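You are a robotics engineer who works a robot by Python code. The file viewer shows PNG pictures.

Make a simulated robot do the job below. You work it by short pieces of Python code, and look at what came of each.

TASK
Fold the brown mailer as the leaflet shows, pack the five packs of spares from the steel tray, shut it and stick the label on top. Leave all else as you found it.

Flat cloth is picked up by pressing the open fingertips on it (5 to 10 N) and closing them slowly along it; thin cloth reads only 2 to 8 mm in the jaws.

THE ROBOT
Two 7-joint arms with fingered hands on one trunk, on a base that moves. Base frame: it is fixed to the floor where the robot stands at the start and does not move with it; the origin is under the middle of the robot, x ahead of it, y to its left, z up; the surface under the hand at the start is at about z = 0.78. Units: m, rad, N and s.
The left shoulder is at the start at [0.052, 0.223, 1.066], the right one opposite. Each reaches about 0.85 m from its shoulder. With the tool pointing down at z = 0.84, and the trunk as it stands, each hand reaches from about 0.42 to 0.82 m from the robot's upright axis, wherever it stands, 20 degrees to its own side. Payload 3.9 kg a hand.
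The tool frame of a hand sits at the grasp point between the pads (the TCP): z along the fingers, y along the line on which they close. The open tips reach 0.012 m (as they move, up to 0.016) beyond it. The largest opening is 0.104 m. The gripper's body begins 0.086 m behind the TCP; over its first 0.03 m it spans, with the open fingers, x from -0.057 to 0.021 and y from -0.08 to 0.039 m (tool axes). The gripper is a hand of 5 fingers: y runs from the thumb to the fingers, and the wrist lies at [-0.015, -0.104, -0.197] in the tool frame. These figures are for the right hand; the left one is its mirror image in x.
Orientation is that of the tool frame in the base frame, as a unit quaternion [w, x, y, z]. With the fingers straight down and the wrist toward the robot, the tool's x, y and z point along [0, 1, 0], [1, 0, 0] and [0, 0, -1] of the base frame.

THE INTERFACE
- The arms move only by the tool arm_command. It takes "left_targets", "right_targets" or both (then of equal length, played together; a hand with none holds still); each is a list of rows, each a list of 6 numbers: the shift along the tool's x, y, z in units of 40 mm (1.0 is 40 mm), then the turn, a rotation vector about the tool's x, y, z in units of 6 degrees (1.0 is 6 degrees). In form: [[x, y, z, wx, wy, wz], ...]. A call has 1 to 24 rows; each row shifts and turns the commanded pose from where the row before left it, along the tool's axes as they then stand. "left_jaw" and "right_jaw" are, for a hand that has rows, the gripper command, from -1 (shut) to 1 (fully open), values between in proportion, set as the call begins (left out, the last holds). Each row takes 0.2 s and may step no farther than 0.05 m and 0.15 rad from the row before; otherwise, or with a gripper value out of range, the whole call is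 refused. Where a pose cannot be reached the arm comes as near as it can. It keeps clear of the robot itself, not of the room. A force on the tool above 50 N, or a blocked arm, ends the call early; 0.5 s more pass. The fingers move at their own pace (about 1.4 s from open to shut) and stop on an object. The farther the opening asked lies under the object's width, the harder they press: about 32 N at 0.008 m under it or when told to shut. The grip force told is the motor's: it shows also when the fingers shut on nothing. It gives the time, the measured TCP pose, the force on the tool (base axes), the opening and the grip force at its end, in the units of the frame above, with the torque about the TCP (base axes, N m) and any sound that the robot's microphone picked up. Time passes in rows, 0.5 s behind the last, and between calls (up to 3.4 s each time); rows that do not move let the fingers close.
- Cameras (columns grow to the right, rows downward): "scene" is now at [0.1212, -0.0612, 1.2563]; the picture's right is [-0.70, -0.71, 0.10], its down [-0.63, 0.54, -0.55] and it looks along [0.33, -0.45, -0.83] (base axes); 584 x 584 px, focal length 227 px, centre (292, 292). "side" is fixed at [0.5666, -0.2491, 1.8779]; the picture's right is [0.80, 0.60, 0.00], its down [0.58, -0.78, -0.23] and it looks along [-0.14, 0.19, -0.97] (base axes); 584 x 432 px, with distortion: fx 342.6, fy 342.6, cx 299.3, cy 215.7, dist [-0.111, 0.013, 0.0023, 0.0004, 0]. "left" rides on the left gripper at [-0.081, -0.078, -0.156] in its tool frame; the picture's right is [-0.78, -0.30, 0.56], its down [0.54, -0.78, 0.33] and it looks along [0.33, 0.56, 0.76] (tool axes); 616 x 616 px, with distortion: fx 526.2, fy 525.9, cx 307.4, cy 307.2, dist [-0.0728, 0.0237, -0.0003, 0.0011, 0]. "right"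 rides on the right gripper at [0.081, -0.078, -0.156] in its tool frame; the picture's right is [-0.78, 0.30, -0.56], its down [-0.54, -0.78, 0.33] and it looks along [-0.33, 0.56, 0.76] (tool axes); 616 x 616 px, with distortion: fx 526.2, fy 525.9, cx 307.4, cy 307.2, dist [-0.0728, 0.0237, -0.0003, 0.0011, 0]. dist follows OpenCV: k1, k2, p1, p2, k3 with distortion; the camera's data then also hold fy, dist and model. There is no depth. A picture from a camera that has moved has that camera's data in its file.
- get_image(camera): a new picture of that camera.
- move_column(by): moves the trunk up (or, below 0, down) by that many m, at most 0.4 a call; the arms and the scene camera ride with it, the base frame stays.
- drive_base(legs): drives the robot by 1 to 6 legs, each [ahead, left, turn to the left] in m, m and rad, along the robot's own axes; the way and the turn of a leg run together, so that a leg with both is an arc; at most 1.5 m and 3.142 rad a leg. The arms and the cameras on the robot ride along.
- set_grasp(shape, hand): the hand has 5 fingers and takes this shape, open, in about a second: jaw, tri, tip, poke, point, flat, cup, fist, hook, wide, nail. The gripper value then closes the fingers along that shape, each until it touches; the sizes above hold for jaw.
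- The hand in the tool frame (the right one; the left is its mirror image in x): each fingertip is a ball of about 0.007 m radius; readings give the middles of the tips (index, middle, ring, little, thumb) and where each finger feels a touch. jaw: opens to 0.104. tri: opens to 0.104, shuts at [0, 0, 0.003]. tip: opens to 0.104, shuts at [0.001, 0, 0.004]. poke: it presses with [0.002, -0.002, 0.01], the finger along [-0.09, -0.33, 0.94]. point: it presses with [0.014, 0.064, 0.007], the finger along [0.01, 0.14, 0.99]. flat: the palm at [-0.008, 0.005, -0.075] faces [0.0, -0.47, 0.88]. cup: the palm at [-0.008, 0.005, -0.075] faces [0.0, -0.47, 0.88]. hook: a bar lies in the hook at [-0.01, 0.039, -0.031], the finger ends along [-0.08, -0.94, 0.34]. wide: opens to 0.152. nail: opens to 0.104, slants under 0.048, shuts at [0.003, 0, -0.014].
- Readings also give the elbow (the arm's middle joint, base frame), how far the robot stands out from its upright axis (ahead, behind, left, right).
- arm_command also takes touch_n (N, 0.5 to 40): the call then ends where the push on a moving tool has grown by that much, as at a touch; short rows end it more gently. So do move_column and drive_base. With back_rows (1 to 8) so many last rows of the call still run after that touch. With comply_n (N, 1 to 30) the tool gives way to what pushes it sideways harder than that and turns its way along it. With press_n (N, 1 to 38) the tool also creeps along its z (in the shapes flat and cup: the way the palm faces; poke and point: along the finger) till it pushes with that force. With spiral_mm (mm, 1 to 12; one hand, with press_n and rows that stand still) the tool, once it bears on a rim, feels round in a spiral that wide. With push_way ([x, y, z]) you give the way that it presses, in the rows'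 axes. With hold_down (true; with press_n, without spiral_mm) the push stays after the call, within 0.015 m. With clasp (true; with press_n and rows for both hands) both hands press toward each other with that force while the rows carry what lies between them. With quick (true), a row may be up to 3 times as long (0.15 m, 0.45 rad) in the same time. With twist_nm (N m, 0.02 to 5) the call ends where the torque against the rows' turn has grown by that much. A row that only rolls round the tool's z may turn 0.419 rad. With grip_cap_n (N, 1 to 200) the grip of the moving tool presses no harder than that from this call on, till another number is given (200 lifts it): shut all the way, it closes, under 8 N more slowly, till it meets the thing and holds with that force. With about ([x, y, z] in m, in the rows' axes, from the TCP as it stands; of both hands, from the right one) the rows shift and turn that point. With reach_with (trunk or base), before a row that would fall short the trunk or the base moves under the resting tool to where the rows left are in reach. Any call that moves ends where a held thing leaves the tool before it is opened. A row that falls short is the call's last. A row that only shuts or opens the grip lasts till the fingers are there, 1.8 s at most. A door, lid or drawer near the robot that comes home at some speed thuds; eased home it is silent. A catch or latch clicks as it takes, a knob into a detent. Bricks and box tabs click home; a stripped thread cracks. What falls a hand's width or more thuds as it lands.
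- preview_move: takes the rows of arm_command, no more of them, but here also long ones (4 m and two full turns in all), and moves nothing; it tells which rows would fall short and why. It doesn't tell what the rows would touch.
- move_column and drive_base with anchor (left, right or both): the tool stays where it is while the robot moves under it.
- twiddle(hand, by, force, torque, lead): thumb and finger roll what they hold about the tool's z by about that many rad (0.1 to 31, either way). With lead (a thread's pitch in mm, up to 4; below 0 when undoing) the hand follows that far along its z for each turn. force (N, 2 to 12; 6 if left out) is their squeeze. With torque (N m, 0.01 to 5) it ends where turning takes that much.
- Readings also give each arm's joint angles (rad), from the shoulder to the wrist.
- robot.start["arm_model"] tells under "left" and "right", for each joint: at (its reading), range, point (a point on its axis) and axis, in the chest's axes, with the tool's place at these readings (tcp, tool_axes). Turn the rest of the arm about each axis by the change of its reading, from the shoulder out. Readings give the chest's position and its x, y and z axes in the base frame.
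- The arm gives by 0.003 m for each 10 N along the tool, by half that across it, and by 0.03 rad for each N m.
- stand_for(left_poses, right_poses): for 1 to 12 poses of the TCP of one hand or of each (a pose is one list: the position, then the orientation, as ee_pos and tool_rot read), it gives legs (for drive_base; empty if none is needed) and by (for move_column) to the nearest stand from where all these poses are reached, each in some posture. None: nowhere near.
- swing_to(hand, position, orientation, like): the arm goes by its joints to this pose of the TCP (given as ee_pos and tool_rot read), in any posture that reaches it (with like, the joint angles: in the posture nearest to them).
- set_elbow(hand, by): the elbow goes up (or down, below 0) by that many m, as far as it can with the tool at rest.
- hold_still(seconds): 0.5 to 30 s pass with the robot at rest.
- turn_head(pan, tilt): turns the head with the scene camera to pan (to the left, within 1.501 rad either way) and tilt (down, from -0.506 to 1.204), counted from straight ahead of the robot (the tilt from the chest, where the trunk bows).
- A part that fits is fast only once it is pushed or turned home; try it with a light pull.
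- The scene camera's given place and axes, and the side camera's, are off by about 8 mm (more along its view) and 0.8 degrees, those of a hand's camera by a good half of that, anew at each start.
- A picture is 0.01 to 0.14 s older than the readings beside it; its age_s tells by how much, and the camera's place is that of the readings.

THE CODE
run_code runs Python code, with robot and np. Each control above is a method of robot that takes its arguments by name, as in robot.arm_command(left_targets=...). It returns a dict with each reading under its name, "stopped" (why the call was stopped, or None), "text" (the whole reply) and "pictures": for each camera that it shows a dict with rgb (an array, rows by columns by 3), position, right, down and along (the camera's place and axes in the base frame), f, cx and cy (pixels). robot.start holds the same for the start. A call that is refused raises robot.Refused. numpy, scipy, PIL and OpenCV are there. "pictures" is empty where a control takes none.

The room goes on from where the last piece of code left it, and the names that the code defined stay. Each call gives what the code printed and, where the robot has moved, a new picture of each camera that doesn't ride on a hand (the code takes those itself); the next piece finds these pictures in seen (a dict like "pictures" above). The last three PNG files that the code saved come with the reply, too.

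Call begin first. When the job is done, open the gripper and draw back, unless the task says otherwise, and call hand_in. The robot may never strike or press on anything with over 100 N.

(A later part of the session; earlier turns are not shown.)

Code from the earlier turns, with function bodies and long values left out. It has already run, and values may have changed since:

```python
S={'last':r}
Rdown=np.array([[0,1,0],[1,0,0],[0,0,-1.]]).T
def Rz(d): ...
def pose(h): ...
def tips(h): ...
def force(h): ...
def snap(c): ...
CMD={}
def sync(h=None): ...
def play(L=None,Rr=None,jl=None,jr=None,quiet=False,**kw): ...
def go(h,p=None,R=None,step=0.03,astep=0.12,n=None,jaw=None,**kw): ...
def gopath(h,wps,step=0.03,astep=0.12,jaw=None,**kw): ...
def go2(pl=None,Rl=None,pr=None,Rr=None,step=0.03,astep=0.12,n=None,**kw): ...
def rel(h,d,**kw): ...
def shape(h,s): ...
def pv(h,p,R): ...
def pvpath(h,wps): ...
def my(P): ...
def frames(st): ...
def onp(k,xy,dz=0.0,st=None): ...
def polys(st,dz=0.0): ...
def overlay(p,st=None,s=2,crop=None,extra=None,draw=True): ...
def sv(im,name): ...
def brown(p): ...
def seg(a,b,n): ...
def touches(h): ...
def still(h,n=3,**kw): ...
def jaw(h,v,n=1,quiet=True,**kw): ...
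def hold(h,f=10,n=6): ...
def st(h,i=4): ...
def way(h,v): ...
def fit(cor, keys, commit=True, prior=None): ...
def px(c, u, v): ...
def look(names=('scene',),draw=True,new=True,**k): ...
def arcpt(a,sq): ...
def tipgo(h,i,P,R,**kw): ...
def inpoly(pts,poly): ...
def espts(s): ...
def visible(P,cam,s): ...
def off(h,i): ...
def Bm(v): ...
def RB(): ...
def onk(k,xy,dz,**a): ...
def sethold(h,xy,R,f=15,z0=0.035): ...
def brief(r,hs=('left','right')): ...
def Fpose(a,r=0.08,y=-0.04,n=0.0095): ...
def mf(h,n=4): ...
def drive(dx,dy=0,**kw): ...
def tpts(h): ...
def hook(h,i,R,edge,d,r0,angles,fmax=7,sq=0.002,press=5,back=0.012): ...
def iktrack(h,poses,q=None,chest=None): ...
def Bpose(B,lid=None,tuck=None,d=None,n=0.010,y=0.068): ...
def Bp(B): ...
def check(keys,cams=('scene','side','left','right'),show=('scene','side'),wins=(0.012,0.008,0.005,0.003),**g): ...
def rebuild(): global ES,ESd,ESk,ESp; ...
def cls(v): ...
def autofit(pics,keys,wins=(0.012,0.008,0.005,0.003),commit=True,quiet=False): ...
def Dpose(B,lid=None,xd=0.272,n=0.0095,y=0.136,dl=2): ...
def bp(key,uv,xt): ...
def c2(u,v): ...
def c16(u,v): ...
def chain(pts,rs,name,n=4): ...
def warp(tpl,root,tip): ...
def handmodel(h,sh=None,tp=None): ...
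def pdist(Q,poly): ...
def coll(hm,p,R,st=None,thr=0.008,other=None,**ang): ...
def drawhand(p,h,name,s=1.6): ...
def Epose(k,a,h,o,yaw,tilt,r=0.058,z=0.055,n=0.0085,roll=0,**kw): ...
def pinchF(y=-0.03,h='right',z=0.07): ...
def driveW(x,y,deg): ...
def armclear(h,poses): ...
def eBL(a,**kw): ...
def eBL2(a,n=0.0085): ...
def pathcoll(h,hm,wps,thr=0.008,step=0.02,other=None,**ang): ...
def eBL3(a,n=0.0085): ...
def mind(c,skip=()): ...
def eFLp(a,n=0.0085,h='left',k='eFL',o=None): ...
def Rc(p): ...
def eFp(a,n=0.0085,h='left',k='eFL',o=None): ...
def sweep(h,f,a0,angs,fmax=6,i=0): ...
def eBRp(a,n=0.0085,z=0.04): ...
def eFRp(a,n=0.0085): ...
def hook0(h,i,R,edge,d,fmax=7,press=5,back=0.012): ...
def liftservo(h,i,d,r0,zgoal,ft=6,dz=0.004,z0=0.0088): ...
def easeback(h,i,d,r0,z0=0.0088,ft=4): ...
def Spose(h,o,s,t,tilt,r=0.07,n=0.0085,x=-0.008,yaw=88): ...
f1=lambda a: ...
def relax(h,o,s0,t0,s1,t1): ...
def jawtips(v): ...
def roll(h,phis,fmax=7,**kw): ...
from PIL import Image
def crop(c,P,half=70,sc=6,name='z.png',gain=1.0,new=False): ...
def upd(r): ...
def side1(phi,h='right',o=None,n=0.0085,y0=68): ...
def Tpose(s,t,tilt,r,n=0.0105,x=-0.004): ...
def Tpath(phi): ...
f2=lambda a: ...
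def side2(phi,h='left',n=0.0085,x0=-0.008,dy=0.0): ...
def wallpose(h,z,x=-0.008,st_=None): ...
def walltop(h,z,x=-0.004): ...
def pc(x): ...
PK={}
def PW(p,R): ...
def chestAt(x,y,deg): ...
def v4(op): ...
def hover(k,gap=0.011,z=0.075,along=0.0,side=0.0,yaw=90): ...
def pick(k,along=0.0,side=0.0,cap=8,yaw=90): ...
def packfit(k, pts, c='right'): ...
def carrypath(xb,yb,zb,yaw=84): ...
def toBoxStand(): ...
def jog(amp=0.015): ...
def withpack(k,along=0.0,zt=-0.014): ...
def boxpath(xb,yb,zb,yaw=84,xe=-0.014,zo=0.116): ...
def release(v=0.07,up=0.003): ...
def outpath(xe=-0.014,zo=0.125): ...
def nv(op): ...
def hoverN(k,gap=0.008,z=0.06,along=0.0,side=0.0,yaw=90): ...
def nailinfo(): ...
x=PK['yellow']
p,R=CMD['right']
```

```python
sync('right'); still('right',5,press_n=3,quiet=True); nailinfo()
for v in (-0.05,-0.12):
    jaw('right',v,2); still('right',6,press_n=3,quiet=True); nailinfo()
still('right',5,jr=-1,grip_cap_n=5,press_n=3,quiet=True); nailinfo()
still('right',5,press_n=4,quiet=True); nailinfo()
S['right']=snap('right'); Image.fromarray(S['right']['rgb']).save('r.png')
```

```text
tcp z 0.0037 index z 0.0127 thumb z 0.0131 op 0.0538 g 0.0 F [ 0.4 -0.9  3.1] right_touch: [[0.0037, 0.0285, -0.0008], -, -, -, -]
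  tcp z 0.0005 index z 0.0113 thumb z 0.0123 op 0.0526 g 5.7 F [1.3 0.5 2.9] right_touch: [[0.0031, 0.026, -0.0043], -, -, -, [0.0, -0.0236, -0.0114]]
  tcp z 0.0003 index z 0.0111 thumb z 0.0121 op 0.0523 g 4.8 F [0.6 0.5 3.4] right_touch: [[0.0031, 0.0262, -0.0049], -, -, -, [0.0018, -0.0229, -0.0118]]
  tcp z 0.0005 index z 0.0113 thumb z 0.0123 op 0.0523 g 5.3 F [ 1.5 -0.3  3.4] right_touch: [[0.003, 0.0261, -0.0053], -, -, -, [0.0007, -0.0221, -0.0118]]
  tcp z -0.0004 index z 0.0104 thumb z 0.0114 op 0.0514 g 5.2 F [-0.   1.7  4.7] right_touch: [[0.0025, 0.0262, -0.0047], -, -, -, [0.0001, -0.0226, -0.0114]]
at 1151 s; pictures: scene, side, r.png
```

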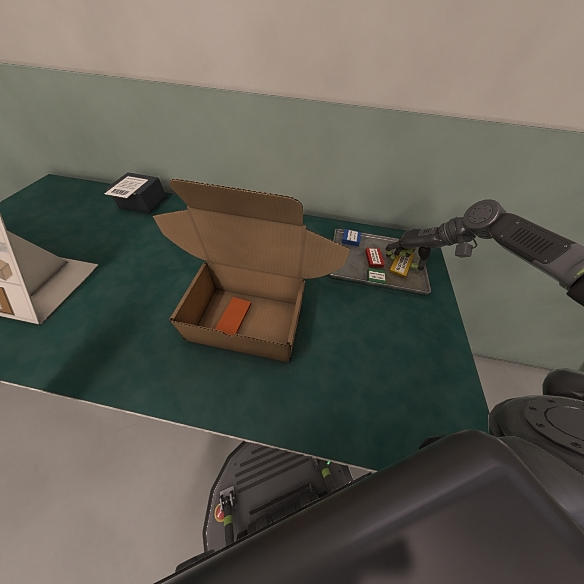

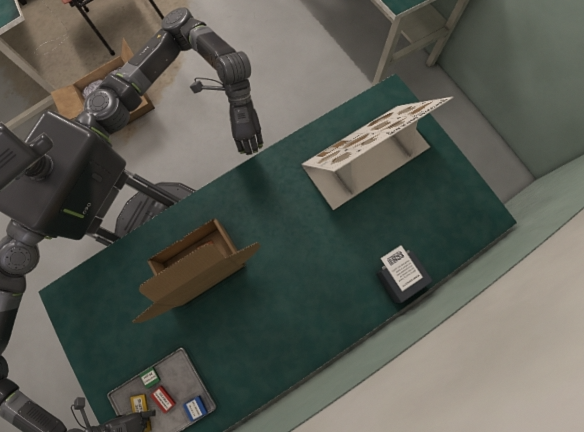

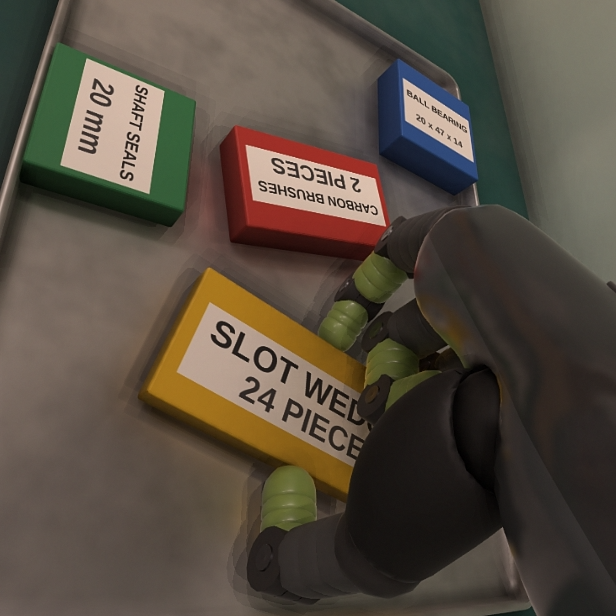

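```python
sync('right'); rel('right',(0,0,0.010),step=0.004,quiet=True); still('right',2,quiet=True); nailinfo()
if not S['bad'] and S['last']['right_opening']>0.035:
    rel('right',(0,0,0.008),step=0.004,quiet=True); nailinfo()
    print(jog(0.01))
S['right']=snap('right'); Image.fromarray(S['right']['rgb']).save('r.png')
```

```text
tcp z 0.0083 index z 0.0190 thumb z 0.0213 op 0.0512 g 4.7 F [-0.5 -0.2  0.3] right_touch: [[0.0012, 0.0236, -0.0107], -, -, -, [0.0011, -0.0233, -0.0132]]
  tcp z 0.0165 index z 0.0272 thumb z 0.0295 op 0.0512 g 4.5 F [ 0.2 -0.3  0.1] right_touch: [[0.0006, 0.0225, -0.0107], -, -, -, [0.0012, -0.0229, -0.0123]]
jog: 0.0512 5.0 right_touch: [[0.0002, 0.0227, -0.0119], -, -, -, [0.001, -0.0232, -0.0128]] False
True
at 1156 s; pictures: scene, side, r.png
```

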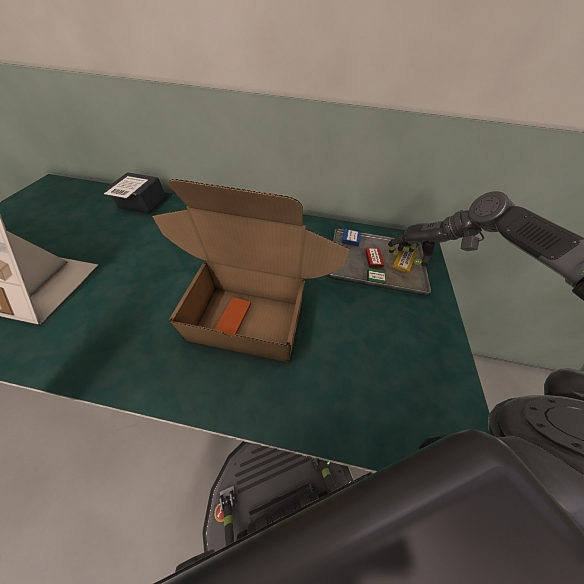

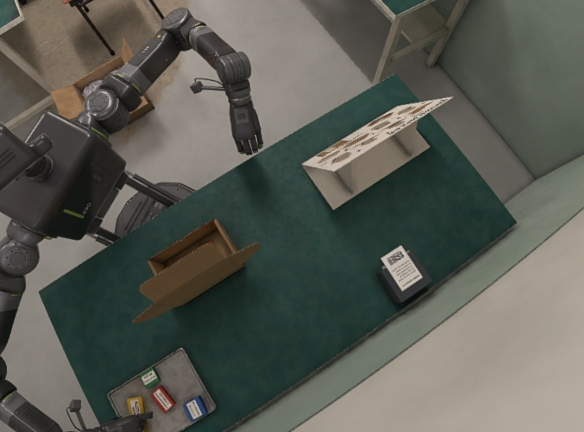

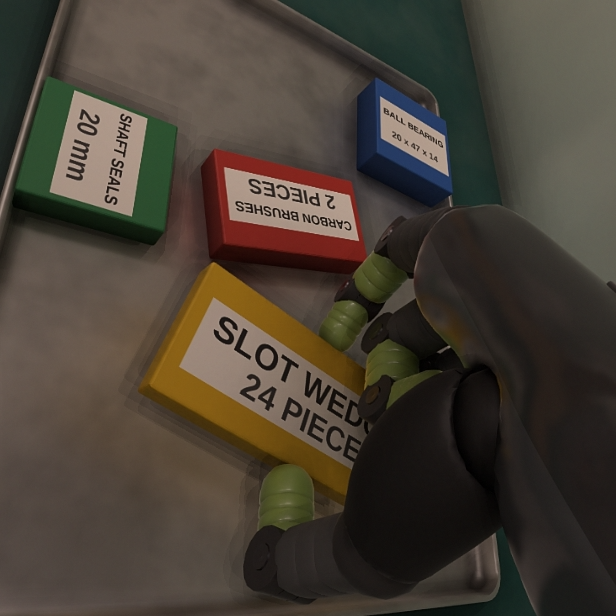

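```python
def lowToBoxStand(z=0.035):
    sync('right'); p,R=CMD['right']
    gopath('right',[((p[0],p[1],z),R),((0.1,-0.37,z),Rz(78)@Rdown)],step=0.012,astep=0.05,quiet=True)
    nailinfo()
    if S['bad']: return
    driveW(-0.59,-0.21,30); nailinfo()
w=[((0.228,-0.425,0.035),CMD['right'][1]),((0.1,-0.37,0.035),Rz(78)@Rdown)]
print(pvpath('right',w))
```

```text
(h, wps)
every row is in reach
True
at 1156 s; pictures: scene, side
```

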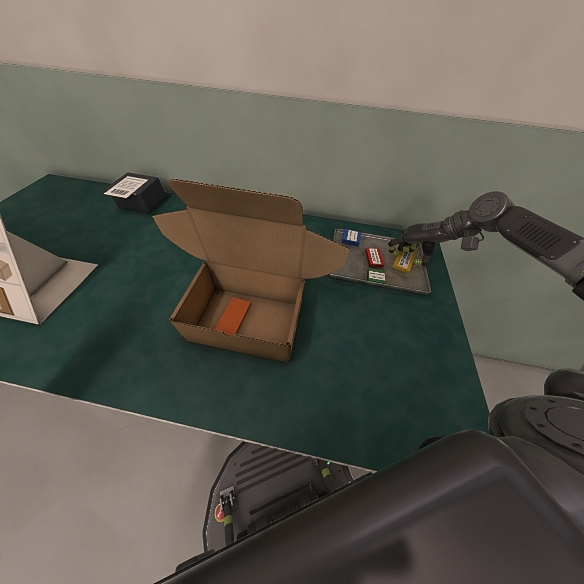

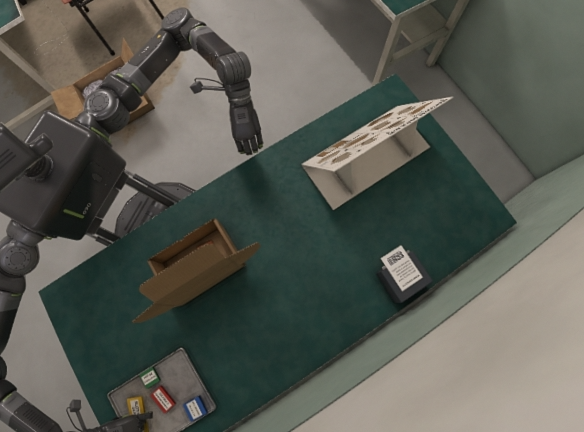

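```python
lowToBoxStand()
S['right']=snap('right'); Image.fromarray(S['right']['rgb']).save('r.png')
hm=withpack('yellow'); w=boxpath(0.0,-0.036,-0.001)
print(pathcoll('right',hm,w,thr=0.008)); print(pvpath('right',w))
```

```text
tcp z 0.0326 index z 0.0472 thumb z 0.0479 op 0.0427 g 4.7 F [-0.2 -0.8  0.1] right_touch: [[0.0018, 0.0246, -0.0143], -, -, -, [0.001, -0.0218, -0.0148]]
[-0.3139, -0.3515, 0.203] None
[-0.588 -0.208  0.   ] 30.631043241155712
t=1161.1 | left p=[-0.4014  0.2899  0.1895] F=[-0.3  1.1  0.3] op=0.0354 g=0.1 el=[-0.78  0.32  0.29] | right p=[-0.0507 -0.3664  0.0352] F=[-1.2  0.  -1.4] op=0.0427 g=4.8 el=[-0.28 -0.66  0.32]
  tcp z 0.0352 index z 0.0497 thumb z 0.0506 op 0.0427 g 4.8 F [-1.2  0.  -1.4] right_touch: [[0.0016, 0.0237, -0.0137], -, -, -, [0.001, -0.022, -0.015]]
{('F', 'pack'): 5.2}
every row is in reach
True
at 1161 s; pictures: scene, side, r.png
```

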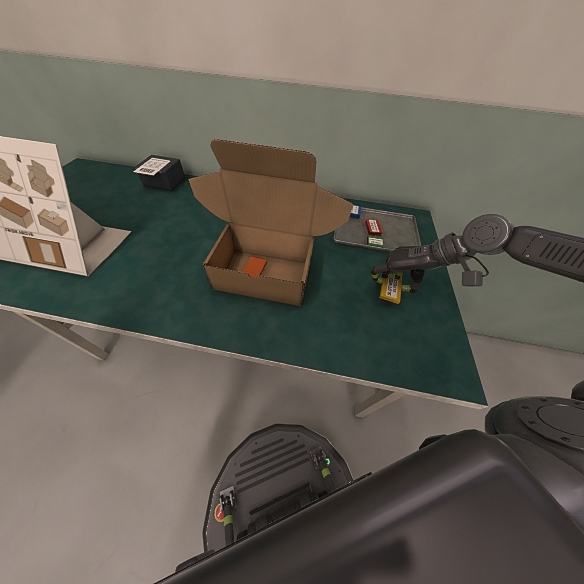

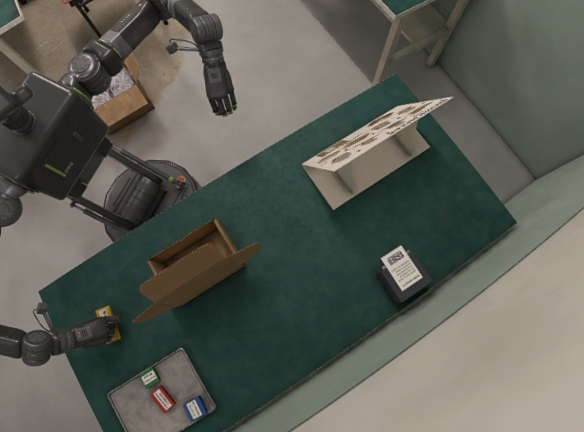

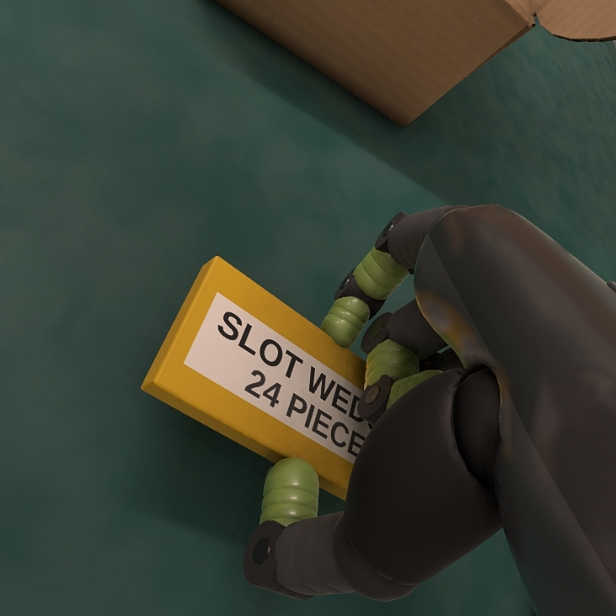

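```python
ok=jog(0.012)
if ok:
    sync('right'); gopath('right',w,step=0.013,astep=0.05,quiet=True); nailinfo(); print(S['bad'])
S['right']=snap('right'); Image.fromarray(S['right']['rgb']).save('r.png')
```

```text
jog: 0.0419 5.2 right_touch: [[0.0006, 0.0247, -0.0129], -, -, -, [0.0015, -0.0217, -0.014]] False
  tcp z 0.0180 index z 0.0309 thumb z 0.0328 op 0.0415 g 4.9 F [ 0.5 -0.7 -0.6] right_touch: [[0.0002, 0.0238, -0.0132], -, -, -, [0.0016, -0.0213, -0.0136]]
False
at 1173 s; pictures: scene, side, r.png
```

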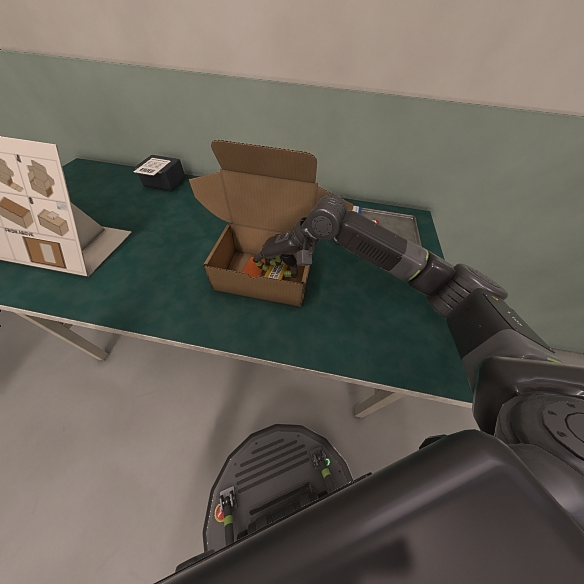

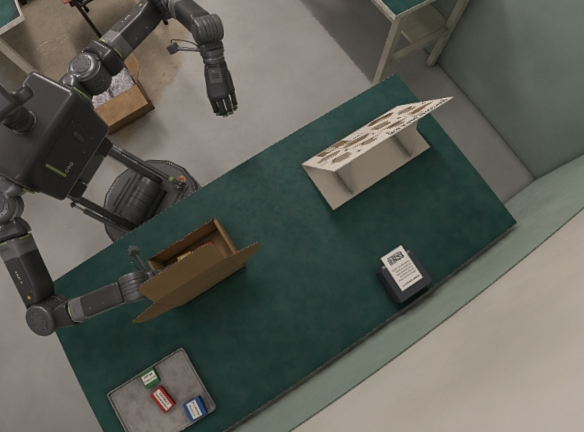

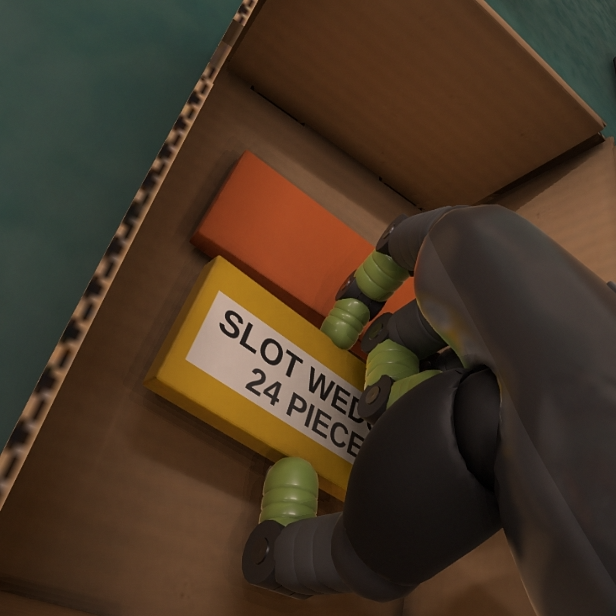

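```python
sync('right'); rel('right',(0,0,-0.022),step=0.003,touch_n=2,quiet=True); nailinfo(); print(S['last']['stopped'])
S['right']=snap('right'); Image.fromarray(S['right']['rgb']).save('r.png')
```

```text
t=1175.5 STOP:stopped in row 8 (right hand): the force on the tool changed by as much as was asked; the  | right p=[-0.0556 -0.0635  0.0012] F=[ 1.2 -0.3  1. ] op=0.0421 g=5.2 el=[-0.15 -0.45  0.14]
  tcp z 0.0012 index z 0.0155 thumb z 0.0159 op 0.0421 g 5.2 F [ 1.2 -0.3  1. ] right_touch: [[0.0011, 0.0241, -0.014], -, -, -, [0.0014, -0.0216, -0.0145]]
stopped in row 8 (right hand): the force on the tool changed by as much as was asked; the commanded pose now lies on the row's line, as far along as the tool got
at 1176 s; pictures: scene, side, r.png
```

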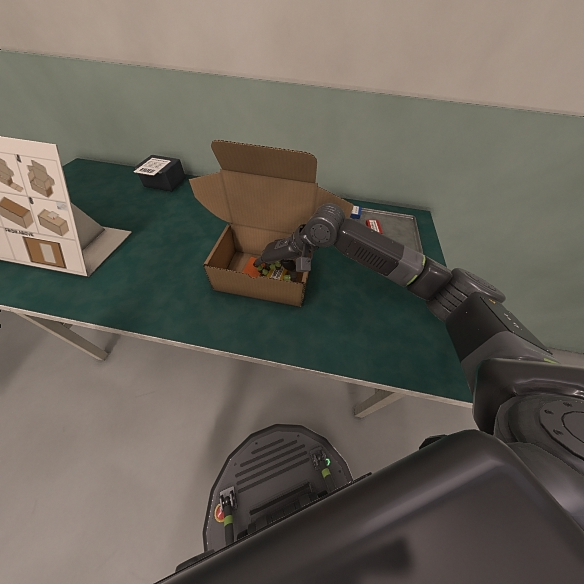

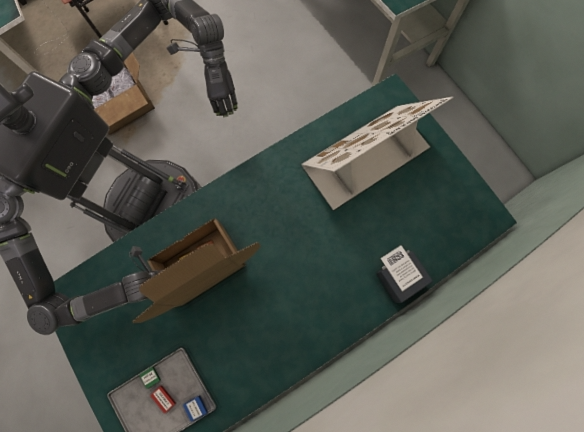

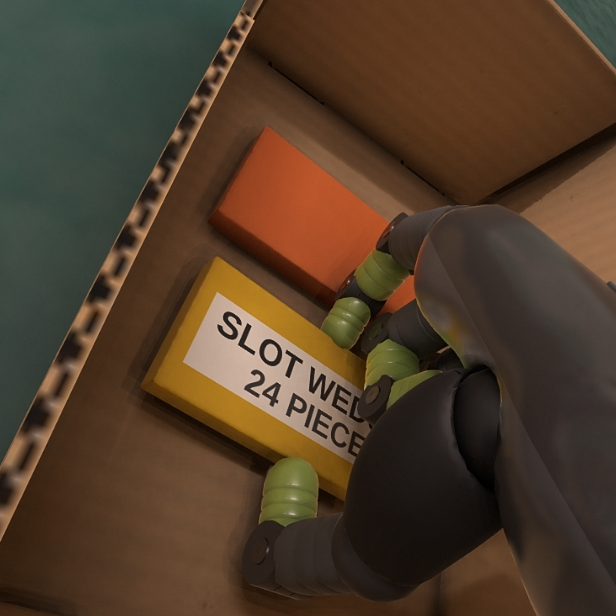

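```python
release(0.09,0.003); nailinfo()
sync('right'); p,R=CMD['right']
go('right',p+[0,0,0.022],R,step=0.006,quiet=True); nailinfo()
S['right']=snap('right'); Image.fromarray(S['right']['rgb']).save('r.png')
hm=handmodel('right'); w=outpath()[1:]; print(pathcoll('right',hm,w,thr=0.008))
```

```text
right tcp [-0.0538 -0.0627  0.0051] tip [-0.0494 -0.0278  0.0117] F [ 0.5 -1.3  0.5] right_touch: [[0.0007, 0.0464, -0.0084], -, -, -, -] | other F [-0.6  0.1 -0.5]
0.0567
  tcp z 0.0051 index z 0.0117 thumb z 0.0137 op 0.0567 g 0.0 F [ 0.5 -1.3  0.5] right_touch: [[0.0007, 0.0464, -0.0084], -, -, -, -]
  tcp z 0.0263 index z 0.0329 thumb z 0.0349 op 0.0566 g 0.0 F [-0.7  0.7  0.9] None
{('iR', 'thumb'): 7.7}
at 1178 s; pictures: scene, side, r.png
```

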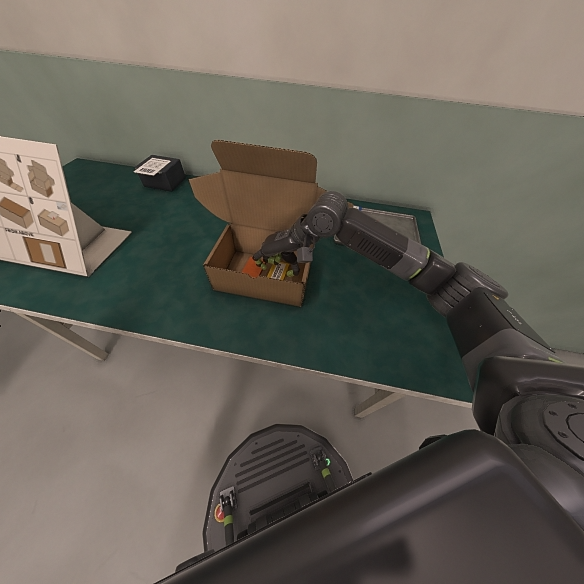

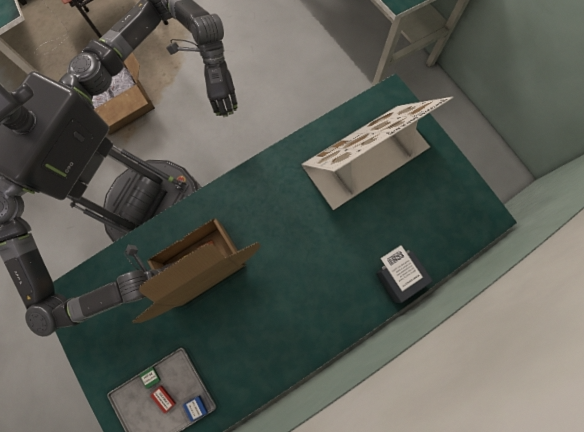

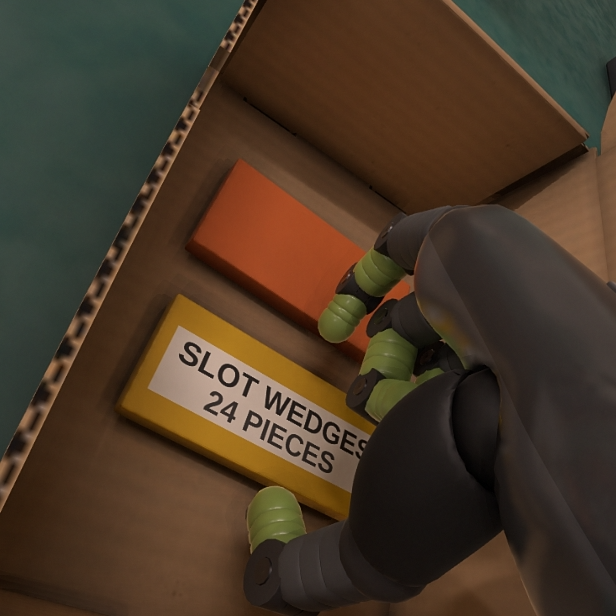

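```python
sync('right'); gopath('right',w,step=0.02,quiet=True); print(S['bad'])
driveW(-0.44,-0.21,30)
hoverN('red',gap=0.012,z=0.05)
```

```text
False
[-0.1814, -0.4022, 0.19] None
[-0.4462 -0.2128  0.    ] 29.88619810748564
t=1185.9 | left p=[-0.2512  0.2842  0.1886] F=[-0.1 -0.1 -0.8] op=0.0354 g=0.0 el=[-0.63  0.31  0.29] | right p=[ 0.097  -0.3765  0.0986] F=[-0.  -0.5 -0.4] op=0.0566 g=0.0 el=[-0.14 -0.67  0.33]
0.0528
at 1189 s; pictures: scene, side, h.png
```

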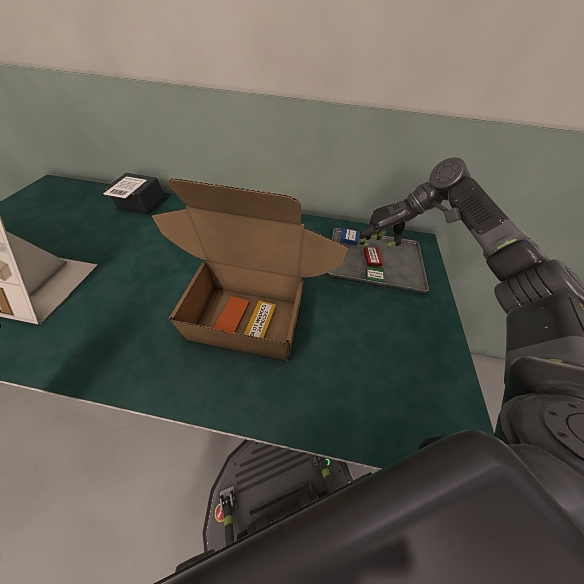

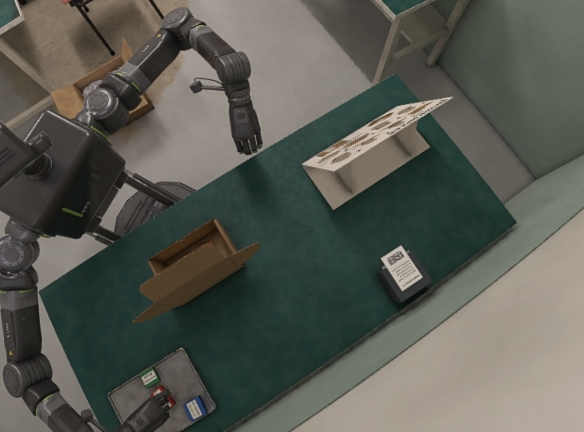

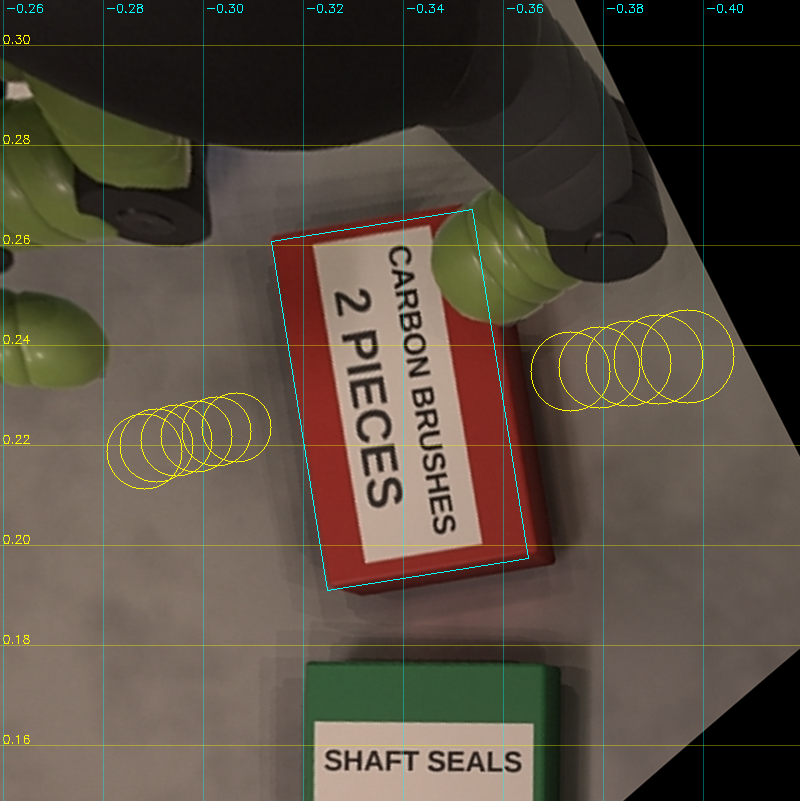

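```python
def nailpick(k,steps,along=0.002,yaw=90,side=0.0):
    x=PK[k]; R=Rz(x[2]+yaw)@Rdown; p=np.array([x[0],x[1],0.0])+Rz(x[2])@[along,side,0]
    sync('right'); go('right',p+[0,0,0.022],R,step=0.01,quiet=True)
    go('right',p+[0,0,-0.004],R,step=0.003,touch_n=2.5,quiet=True); nailinfo()
    if tips('right')[0][2]>0.0155: print('high!'); return False
    for v in steps:
        jaw('right',v,2); still('right',6,press_n=3,quiet=True); nailinfo()
    still('right',5,jr=-1,grip_cap_n=5,press_n=3,quiet=True); nailinfo()
    still('right',5,press_n=4,quiet=True); nailinfo()
    sync('right'); rel('right',(0,0,0.010),step=0.004,quiet=True); still('right',2,quiet=True); nailinfo()
    if not S['bad'] and S['last']['right_opening']>0.03:
        rel('right',(0,0,0.010),step=0.004,quiet=True); nailinfo(); return True
    return False
ok=nailpick('red',(-0.1,-0.2))
if ok: print(jog(0.01))
S['right']=snap('right'); Image.fromarray(S['right']['rgb']).save('r.png')
```

```text
t=1192.4 STOP:stopped in row 9 (right hand): the force on the tool changed by as much as was asked; the  | right p=[ 0.2314 -0.3394  0.0025] F=[-0.4 -1.1  1.7] op=0.0529 g=0.1 el=[-0.02 -0.54  0.19]
  tcp z 0.0025 index z 0.0122 thumb z 0.0144 op 0.0529 g 0.1 F [-0.4 -1.1  1.7] right_touch: [[0.0042, 0.0313, -0.0013], -, -, -, -]
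  tcp z -0.0025 index z 0.0121 thumb z 0.0130 op 0.0469 g 0.0 F [-0.2 -0.1  2.8] right_touch: [[0.0048, 0.0284, -0.0061], -, -, -, [-0.0031, -0.0261, -0.0059]]
  tcp z -0.0021 index z 0.0118 thumb z 0.0124 op 0.0406 g 0.0 F [ 0.6 -0.8  2.8] right_touch: [[0.0041, 0.0227, -0.0088], -, -, -, [0.0009, -0.0203, -0.0139]]
  tcp z -0.0024 index z 0.0128 thumb z 0.0129 op 0.0385 g 4.9 F [-0.4  0.2  4. ] right_touch: [[0.0027, 0.0227, -0.011], -, -, -, [0.0012, -0.0223, -0.0128]]
  tcp z -0.0024 index z 0.0128 thumb z 0.0128 op 0.0385 g 5.3 F [ 0.  -0.1  4.3] right_touch: [[0.0031, 0.0225, -0.0119], -, -, -, [0.0014, -0.0222, -0.0126]]
  tcp z 0.0035 index z 0.0171 thumb z 0.0188 op 0.0380 g 5.2 F [ 0.   0.  -0.1] right_touch: [[0.0022, 0.0207, -0.0144], -, -, -, [0.0011, -0.0207, -0.015]]
  tcp z 0.0144 index z 0.0280 thumb z 0.0297 op 0.0381 g 4.7 F [-0.6  0.6 -1.3] right_touch: [[0.0022, 0.0213, -0.0135], -, -, -, [0.0015, -0.021, -0.0162]]
jog: 0.0381 4.7 right_touch: [[0.0024, 0.0209, -0.0148], -, -, -, [0.0017, -0.0215, -0.0151]] False
True
at 1205 s; pictures: scene, side, r.png
```

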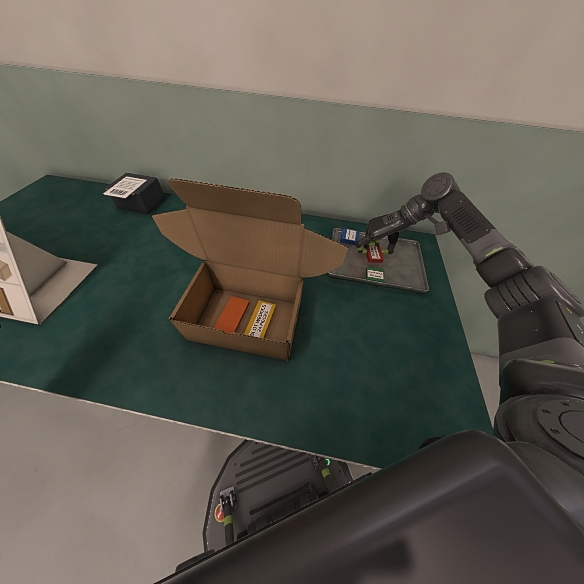

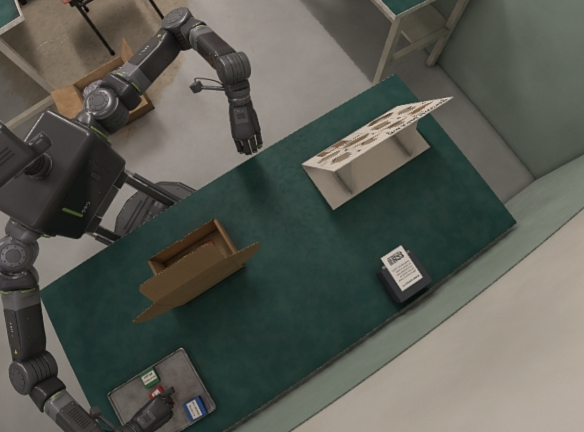

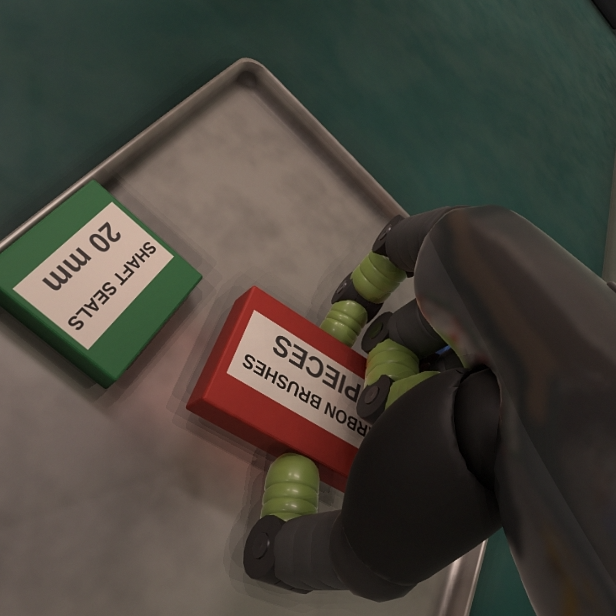

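```python
lowToBoxStand(0.04)
hm=withpack('red'); w=boxpath(0.0,0.034,0.012)
c_=pathcoll('right',hm,w,thr=0.008); print(c_); r_=pvpath('right',w)
if r_ and min(list(c_.values())+[9])>3 and S['last']['right_opening']>0.03:
    sync('right'); gopath('right',w,step=0.014,astep=0.05,quiet=True); nailinfo(); print(S['bad'])
S['right']=snap('right'); Image.fromarray(S['right']['rgb']).save('r.png')
```

```text
tcp z 0.0409 index z 0.0546 thumb z 0.0562 op 0.0381 g 5.1 F [ 0.5  0.1 -0.3] right_touch: [[0.0019, 0.0211, -0.0136], -, -, -, [0.0007, -0.0213, -0.0153]]
[-0.3166, -0.3514, 0.192] None
[-0.5906 -0.2088  0.    ] 30.000789666511807
t=1211.3 | left p=[-0.3971  0.2865  0.1888] F=[-0.9  0.  -1.1] op=0.0354 g=0.0 el=[-0.77  0.32  0.29] | right p=[-0.0447 -0.3657  0.0393] F=[ 0.3 -0.1 -0.2] op=0.0381 g=4.8 el=[-0.28 -0.66  0.33]
  tcp z 0.0393 index z 0.0530 thumb z 0.0546 op 0.0381 g 4.8 F [ 0.3 -0.1 -0.2] right_touch: [[0.0018, 0.0208, -0.0145], -, -, -, [0.0004, -0.0211, -0.0146]]
{('tuck', 'wrist_tip'): 5.3}
every row is in reach
  tcp z 0.0290 index z 0.0426 thumb z 0.0444 op 0.0381 g 5.0 F [-0.2  0.  -0.3] right_touch: [[0.0015, 0.0212, -0.0137], -, -, -, [0.0012, -0.0212, -0.0149]]
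False
at 1221 s; pictures: scene, side, r.png
```

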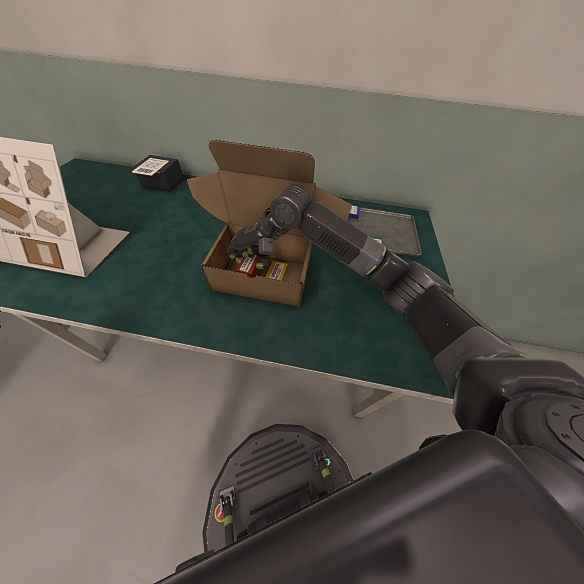

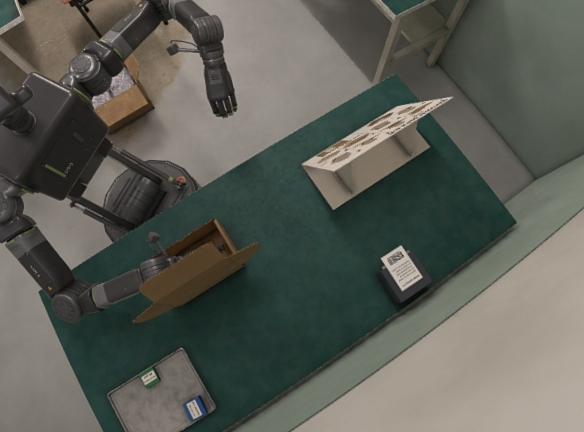

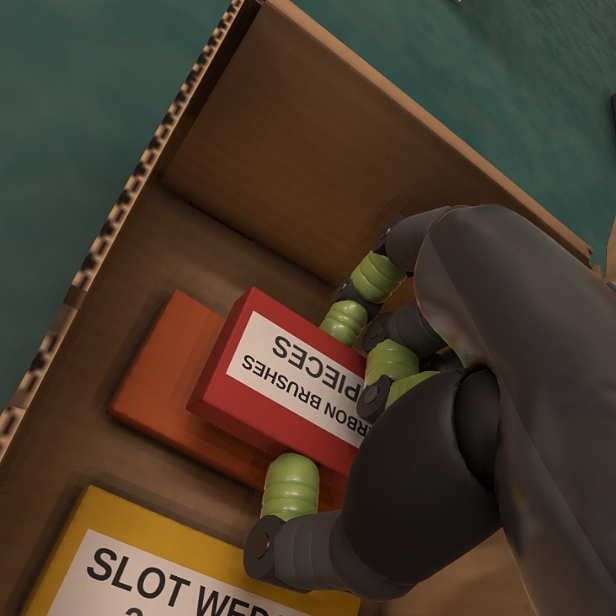

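```python
sync('right'); rel('right',(0,0,-0.026),step=0.003,touch_n=2,quiet=True); nailinfo()
release(nv(0.053),0.003); nailinfo()
sync('right'); p,R=CMD['right']
go('right',p+[0,0,0.024],R,step=0.006,quiet=True); nailinfo()
S['right']=snap('right'); Image.fromarray(S['right']['rgb']).save('r.png')
hm=handmodel('right'); w=outpath()[1:]; print(pathcoll('right',hm,w,thr=0.008))
```

```text
t=1223.2 STOP:stopped in row 9 (right hand): the force on the tool changed by as much as was asked; the  | right p=[-0.0535  0.0068  0.0059] F=[-0.5 -0.4  1.5] op=0.0381 g=5.1 el=[-0.15 -0.38  0.13]
  tcp z 0.0059 index z 0.0196 thumb z 0.0212 op 0.0381 g 5.1 F [-0.5 -0.4  1.5] right_touch: [[0.0019, 0.0214, -0.0136], -, -, -, [0.0012, -0.0216, -0.0148]]
right tcp [-0.0531  0.0076  0.0093] tip [-0.0509  0.0402  0.0189] F [ 0.1 -0.2  0.1] None | other F [-0.7 -1.1  0. ]
0.0531
  tcp z 0.0093 index z 0.0189 thumb z 0.0214 op 0.0531 g 0.0 F [ 0.1 -0.2  0.1] None
  tcp z 0.0321 index z 0.0418 thumb z 0.0441 op 0.0529 g 0.0 F [-0.4  0.4  0. ] None
{}
at 1226 s; pictures: scene, side, r.png
```

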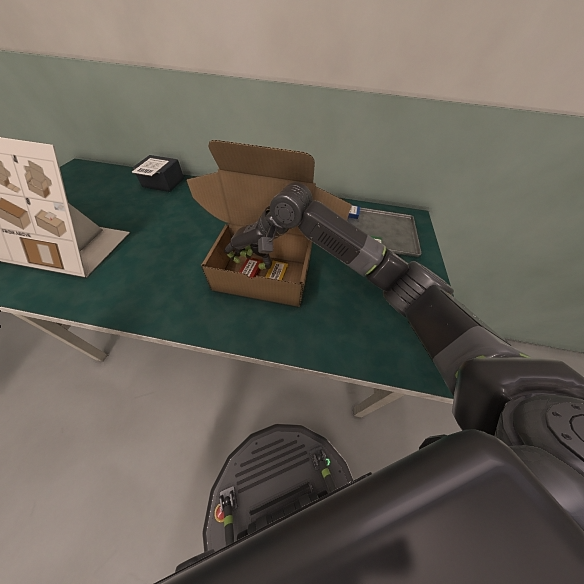

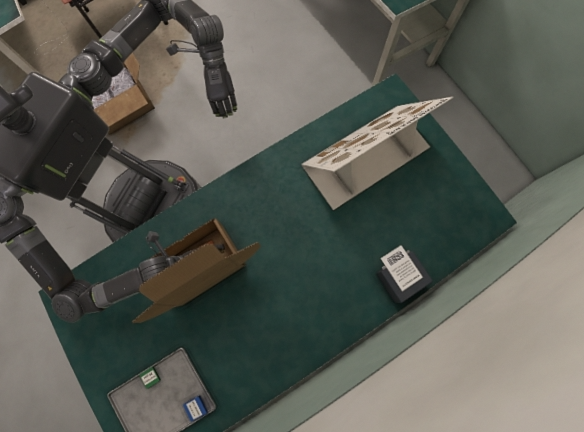

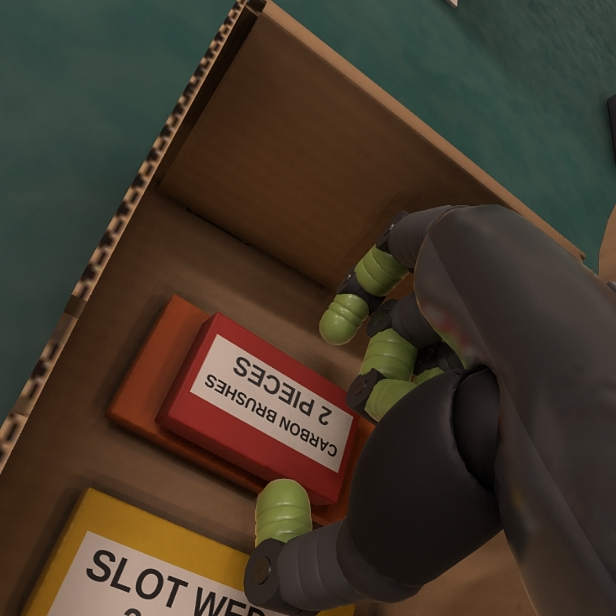

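```python
sync('right'); gopath('right',w,step=0.02,quiet=True); print(S['bad'])
driveW(-0.44,-0.21,30)
hoverN('blue',gap=0.012,z=0.05)
```

```text
False
[-0.1767, -0.4069, 0.191] None
[-0.4402 -0.2157  0.    ] 29.943493886998723
t=1233.6 | left p=[-0.245   0.2845  0.189 ] F=[-0.1 -0.3  0.5] op=0.0354 g=0.1 el=[-0.62  0.31  0.29] | right p=[ 0.1032 -0.3734  0.0995] F=[0.1 0.1 0.1] op=0.0529 g=0.1 el=[-0.14 -0.66  0.35]
0.0636
at 1237 s; pictures: scene, side, h.png
```

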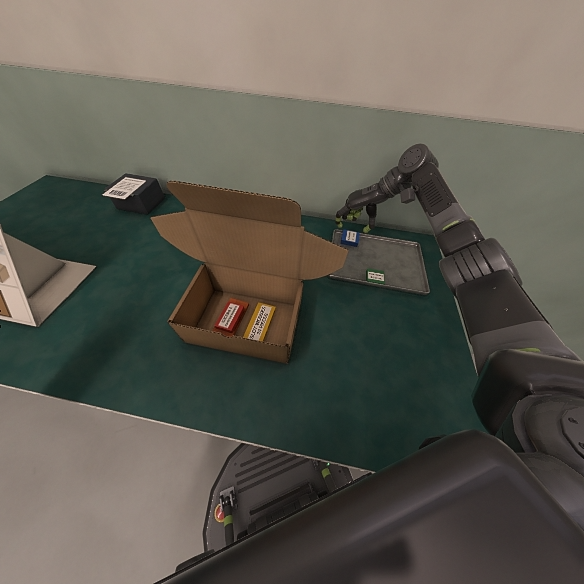

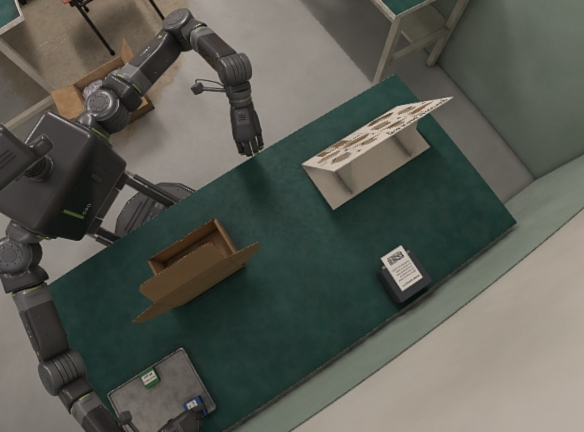

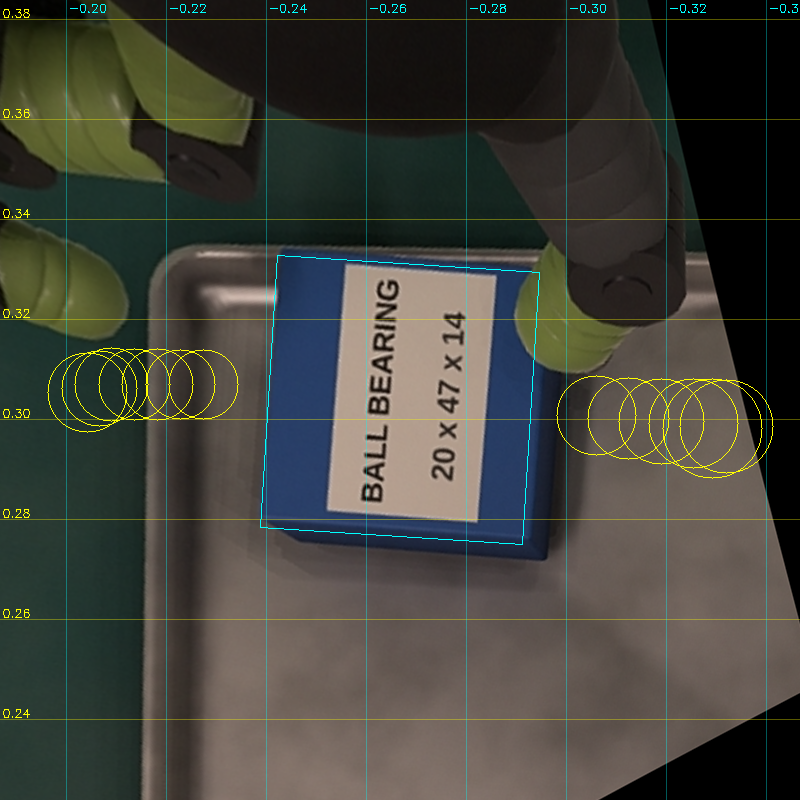

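```python
sync('right'); rel('right',(0,0,0.03),quiet=True); shape('right','tri'); sync('right')
hover('blue',gap=0.007,z=0.05,along=-0.002)
print(np.array(S['last']['right_fingertips']).round(4))
```

```text
0.0592
[[ 0.0093  0.0373  0.0036]
 [-0.0087  0.0375  0.0041]
 [-0.0256 -0.0061 -0.0547]
 [-0.0361 -0.0076 -0.0621]
 [-0.0002 -0.0375  0.0032]]
at 1240 s; pictures: scene, side, h.png
```

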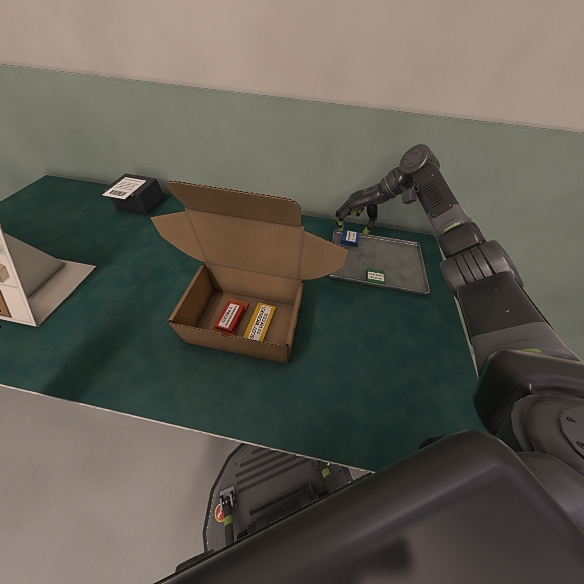

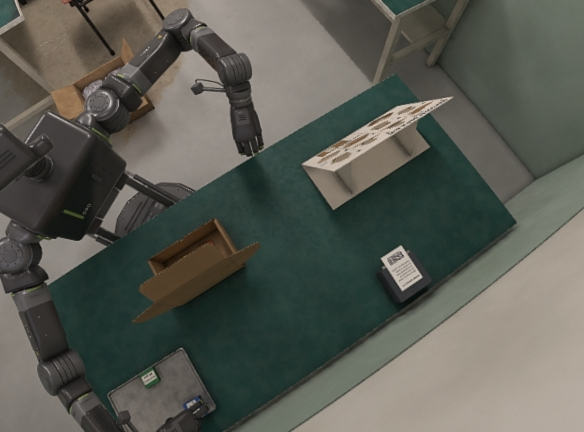

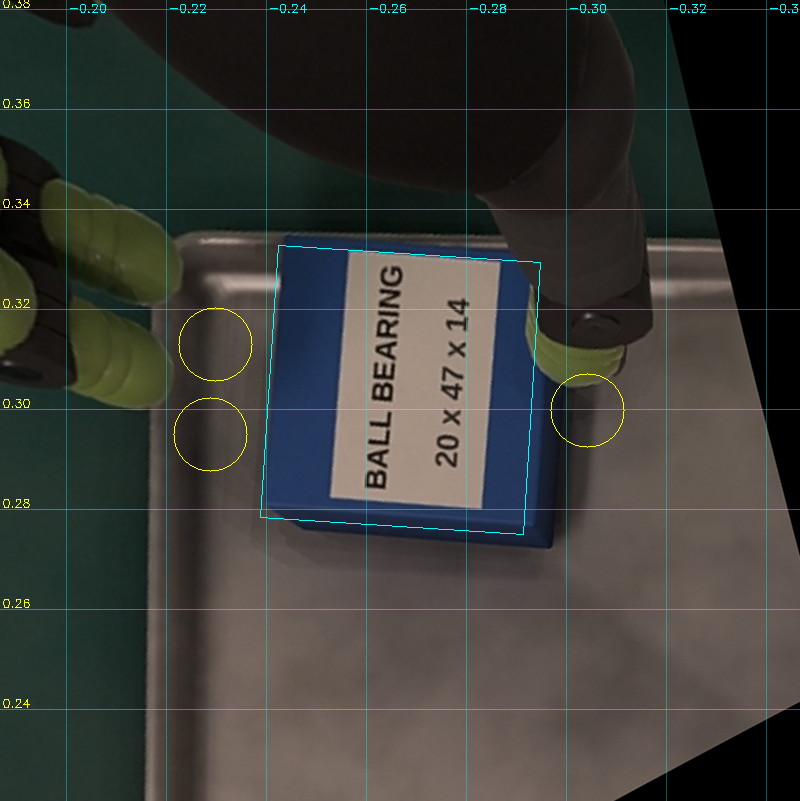

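```python
ok=pick('blue',along=0.001,side=-0.002,cap=10); print(S.get('zg')); print(touches('right')); print(np.array(S['last']['right_fingertips']).round(4))
S['right']=snap('right'); Image.fromarray(S['right']['rgb']).save('r.png')
```

```text
t=1244.1 STOP:stopped in row 12 (right hand): the force on the tool changed by as much as was asked; the | right p=[ 0.3046 -0.266   0.015 ] F=[ 0.1 -0.5  1.2] op=0.0596 g=0.0 el=[ 0.02 -0.46  0.19]
right tcp [ 0.3046 -0.266   0.015 ] tip [ 0.2976 -0.2282  0.0114] F [ 0.1 -0.5  1.2] right_touch: [-, [-0.0126, 0.036, 0.012], -, -, -] | other F [-0.5  0.2 -1. ]
right tcp [ 0.3055 -0.2682  0.0166] tip [ 0.2983 -0.2369  0.0125] F [0.1 1.9 0. ] right_touch: [[0.0089, 0.0266, 0.0042], [-0.0077, 0.0262, 0.0045], -, -, [0.0004, -0.0275, 0.0028]] | other F [ 0.2 -0.2  0.4]
opening 0.0483 10.1
right tcp [ 0.304  -0.2682  0.0466] tip [ 0.2968 -0.2369  0.0425] F [-0.3  0.3 -0.7] right_touch: [[0.0091, 0.026, 0.0039], [-0.0082, 0.0262, 0.0042], -, -, [-0.0005, -0.0282, 0.0018]] | other F [ 0.3  0.3 -1.1]
opening 0.0484 mean F [0.11, -0.06, -1.0]
0.016599999999999948
right_touch: [[0.0091, 0.026, 0.0039], [-0.0082, 0.0262, 0.0042], -, -, [-0.0005, -0.0282, 0.0018]]
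[[ 0.0091  0.0308  0.0041]
 [-0.0083  0.0308  0.0045]
 [-0.0251 -0.0052 -0.0652]
 [-0.0375 -0.006  -0.0701]
 [ 0.     -0.0332  0.0023]]
at 1250 s; pictures: scene, side, r.png
```

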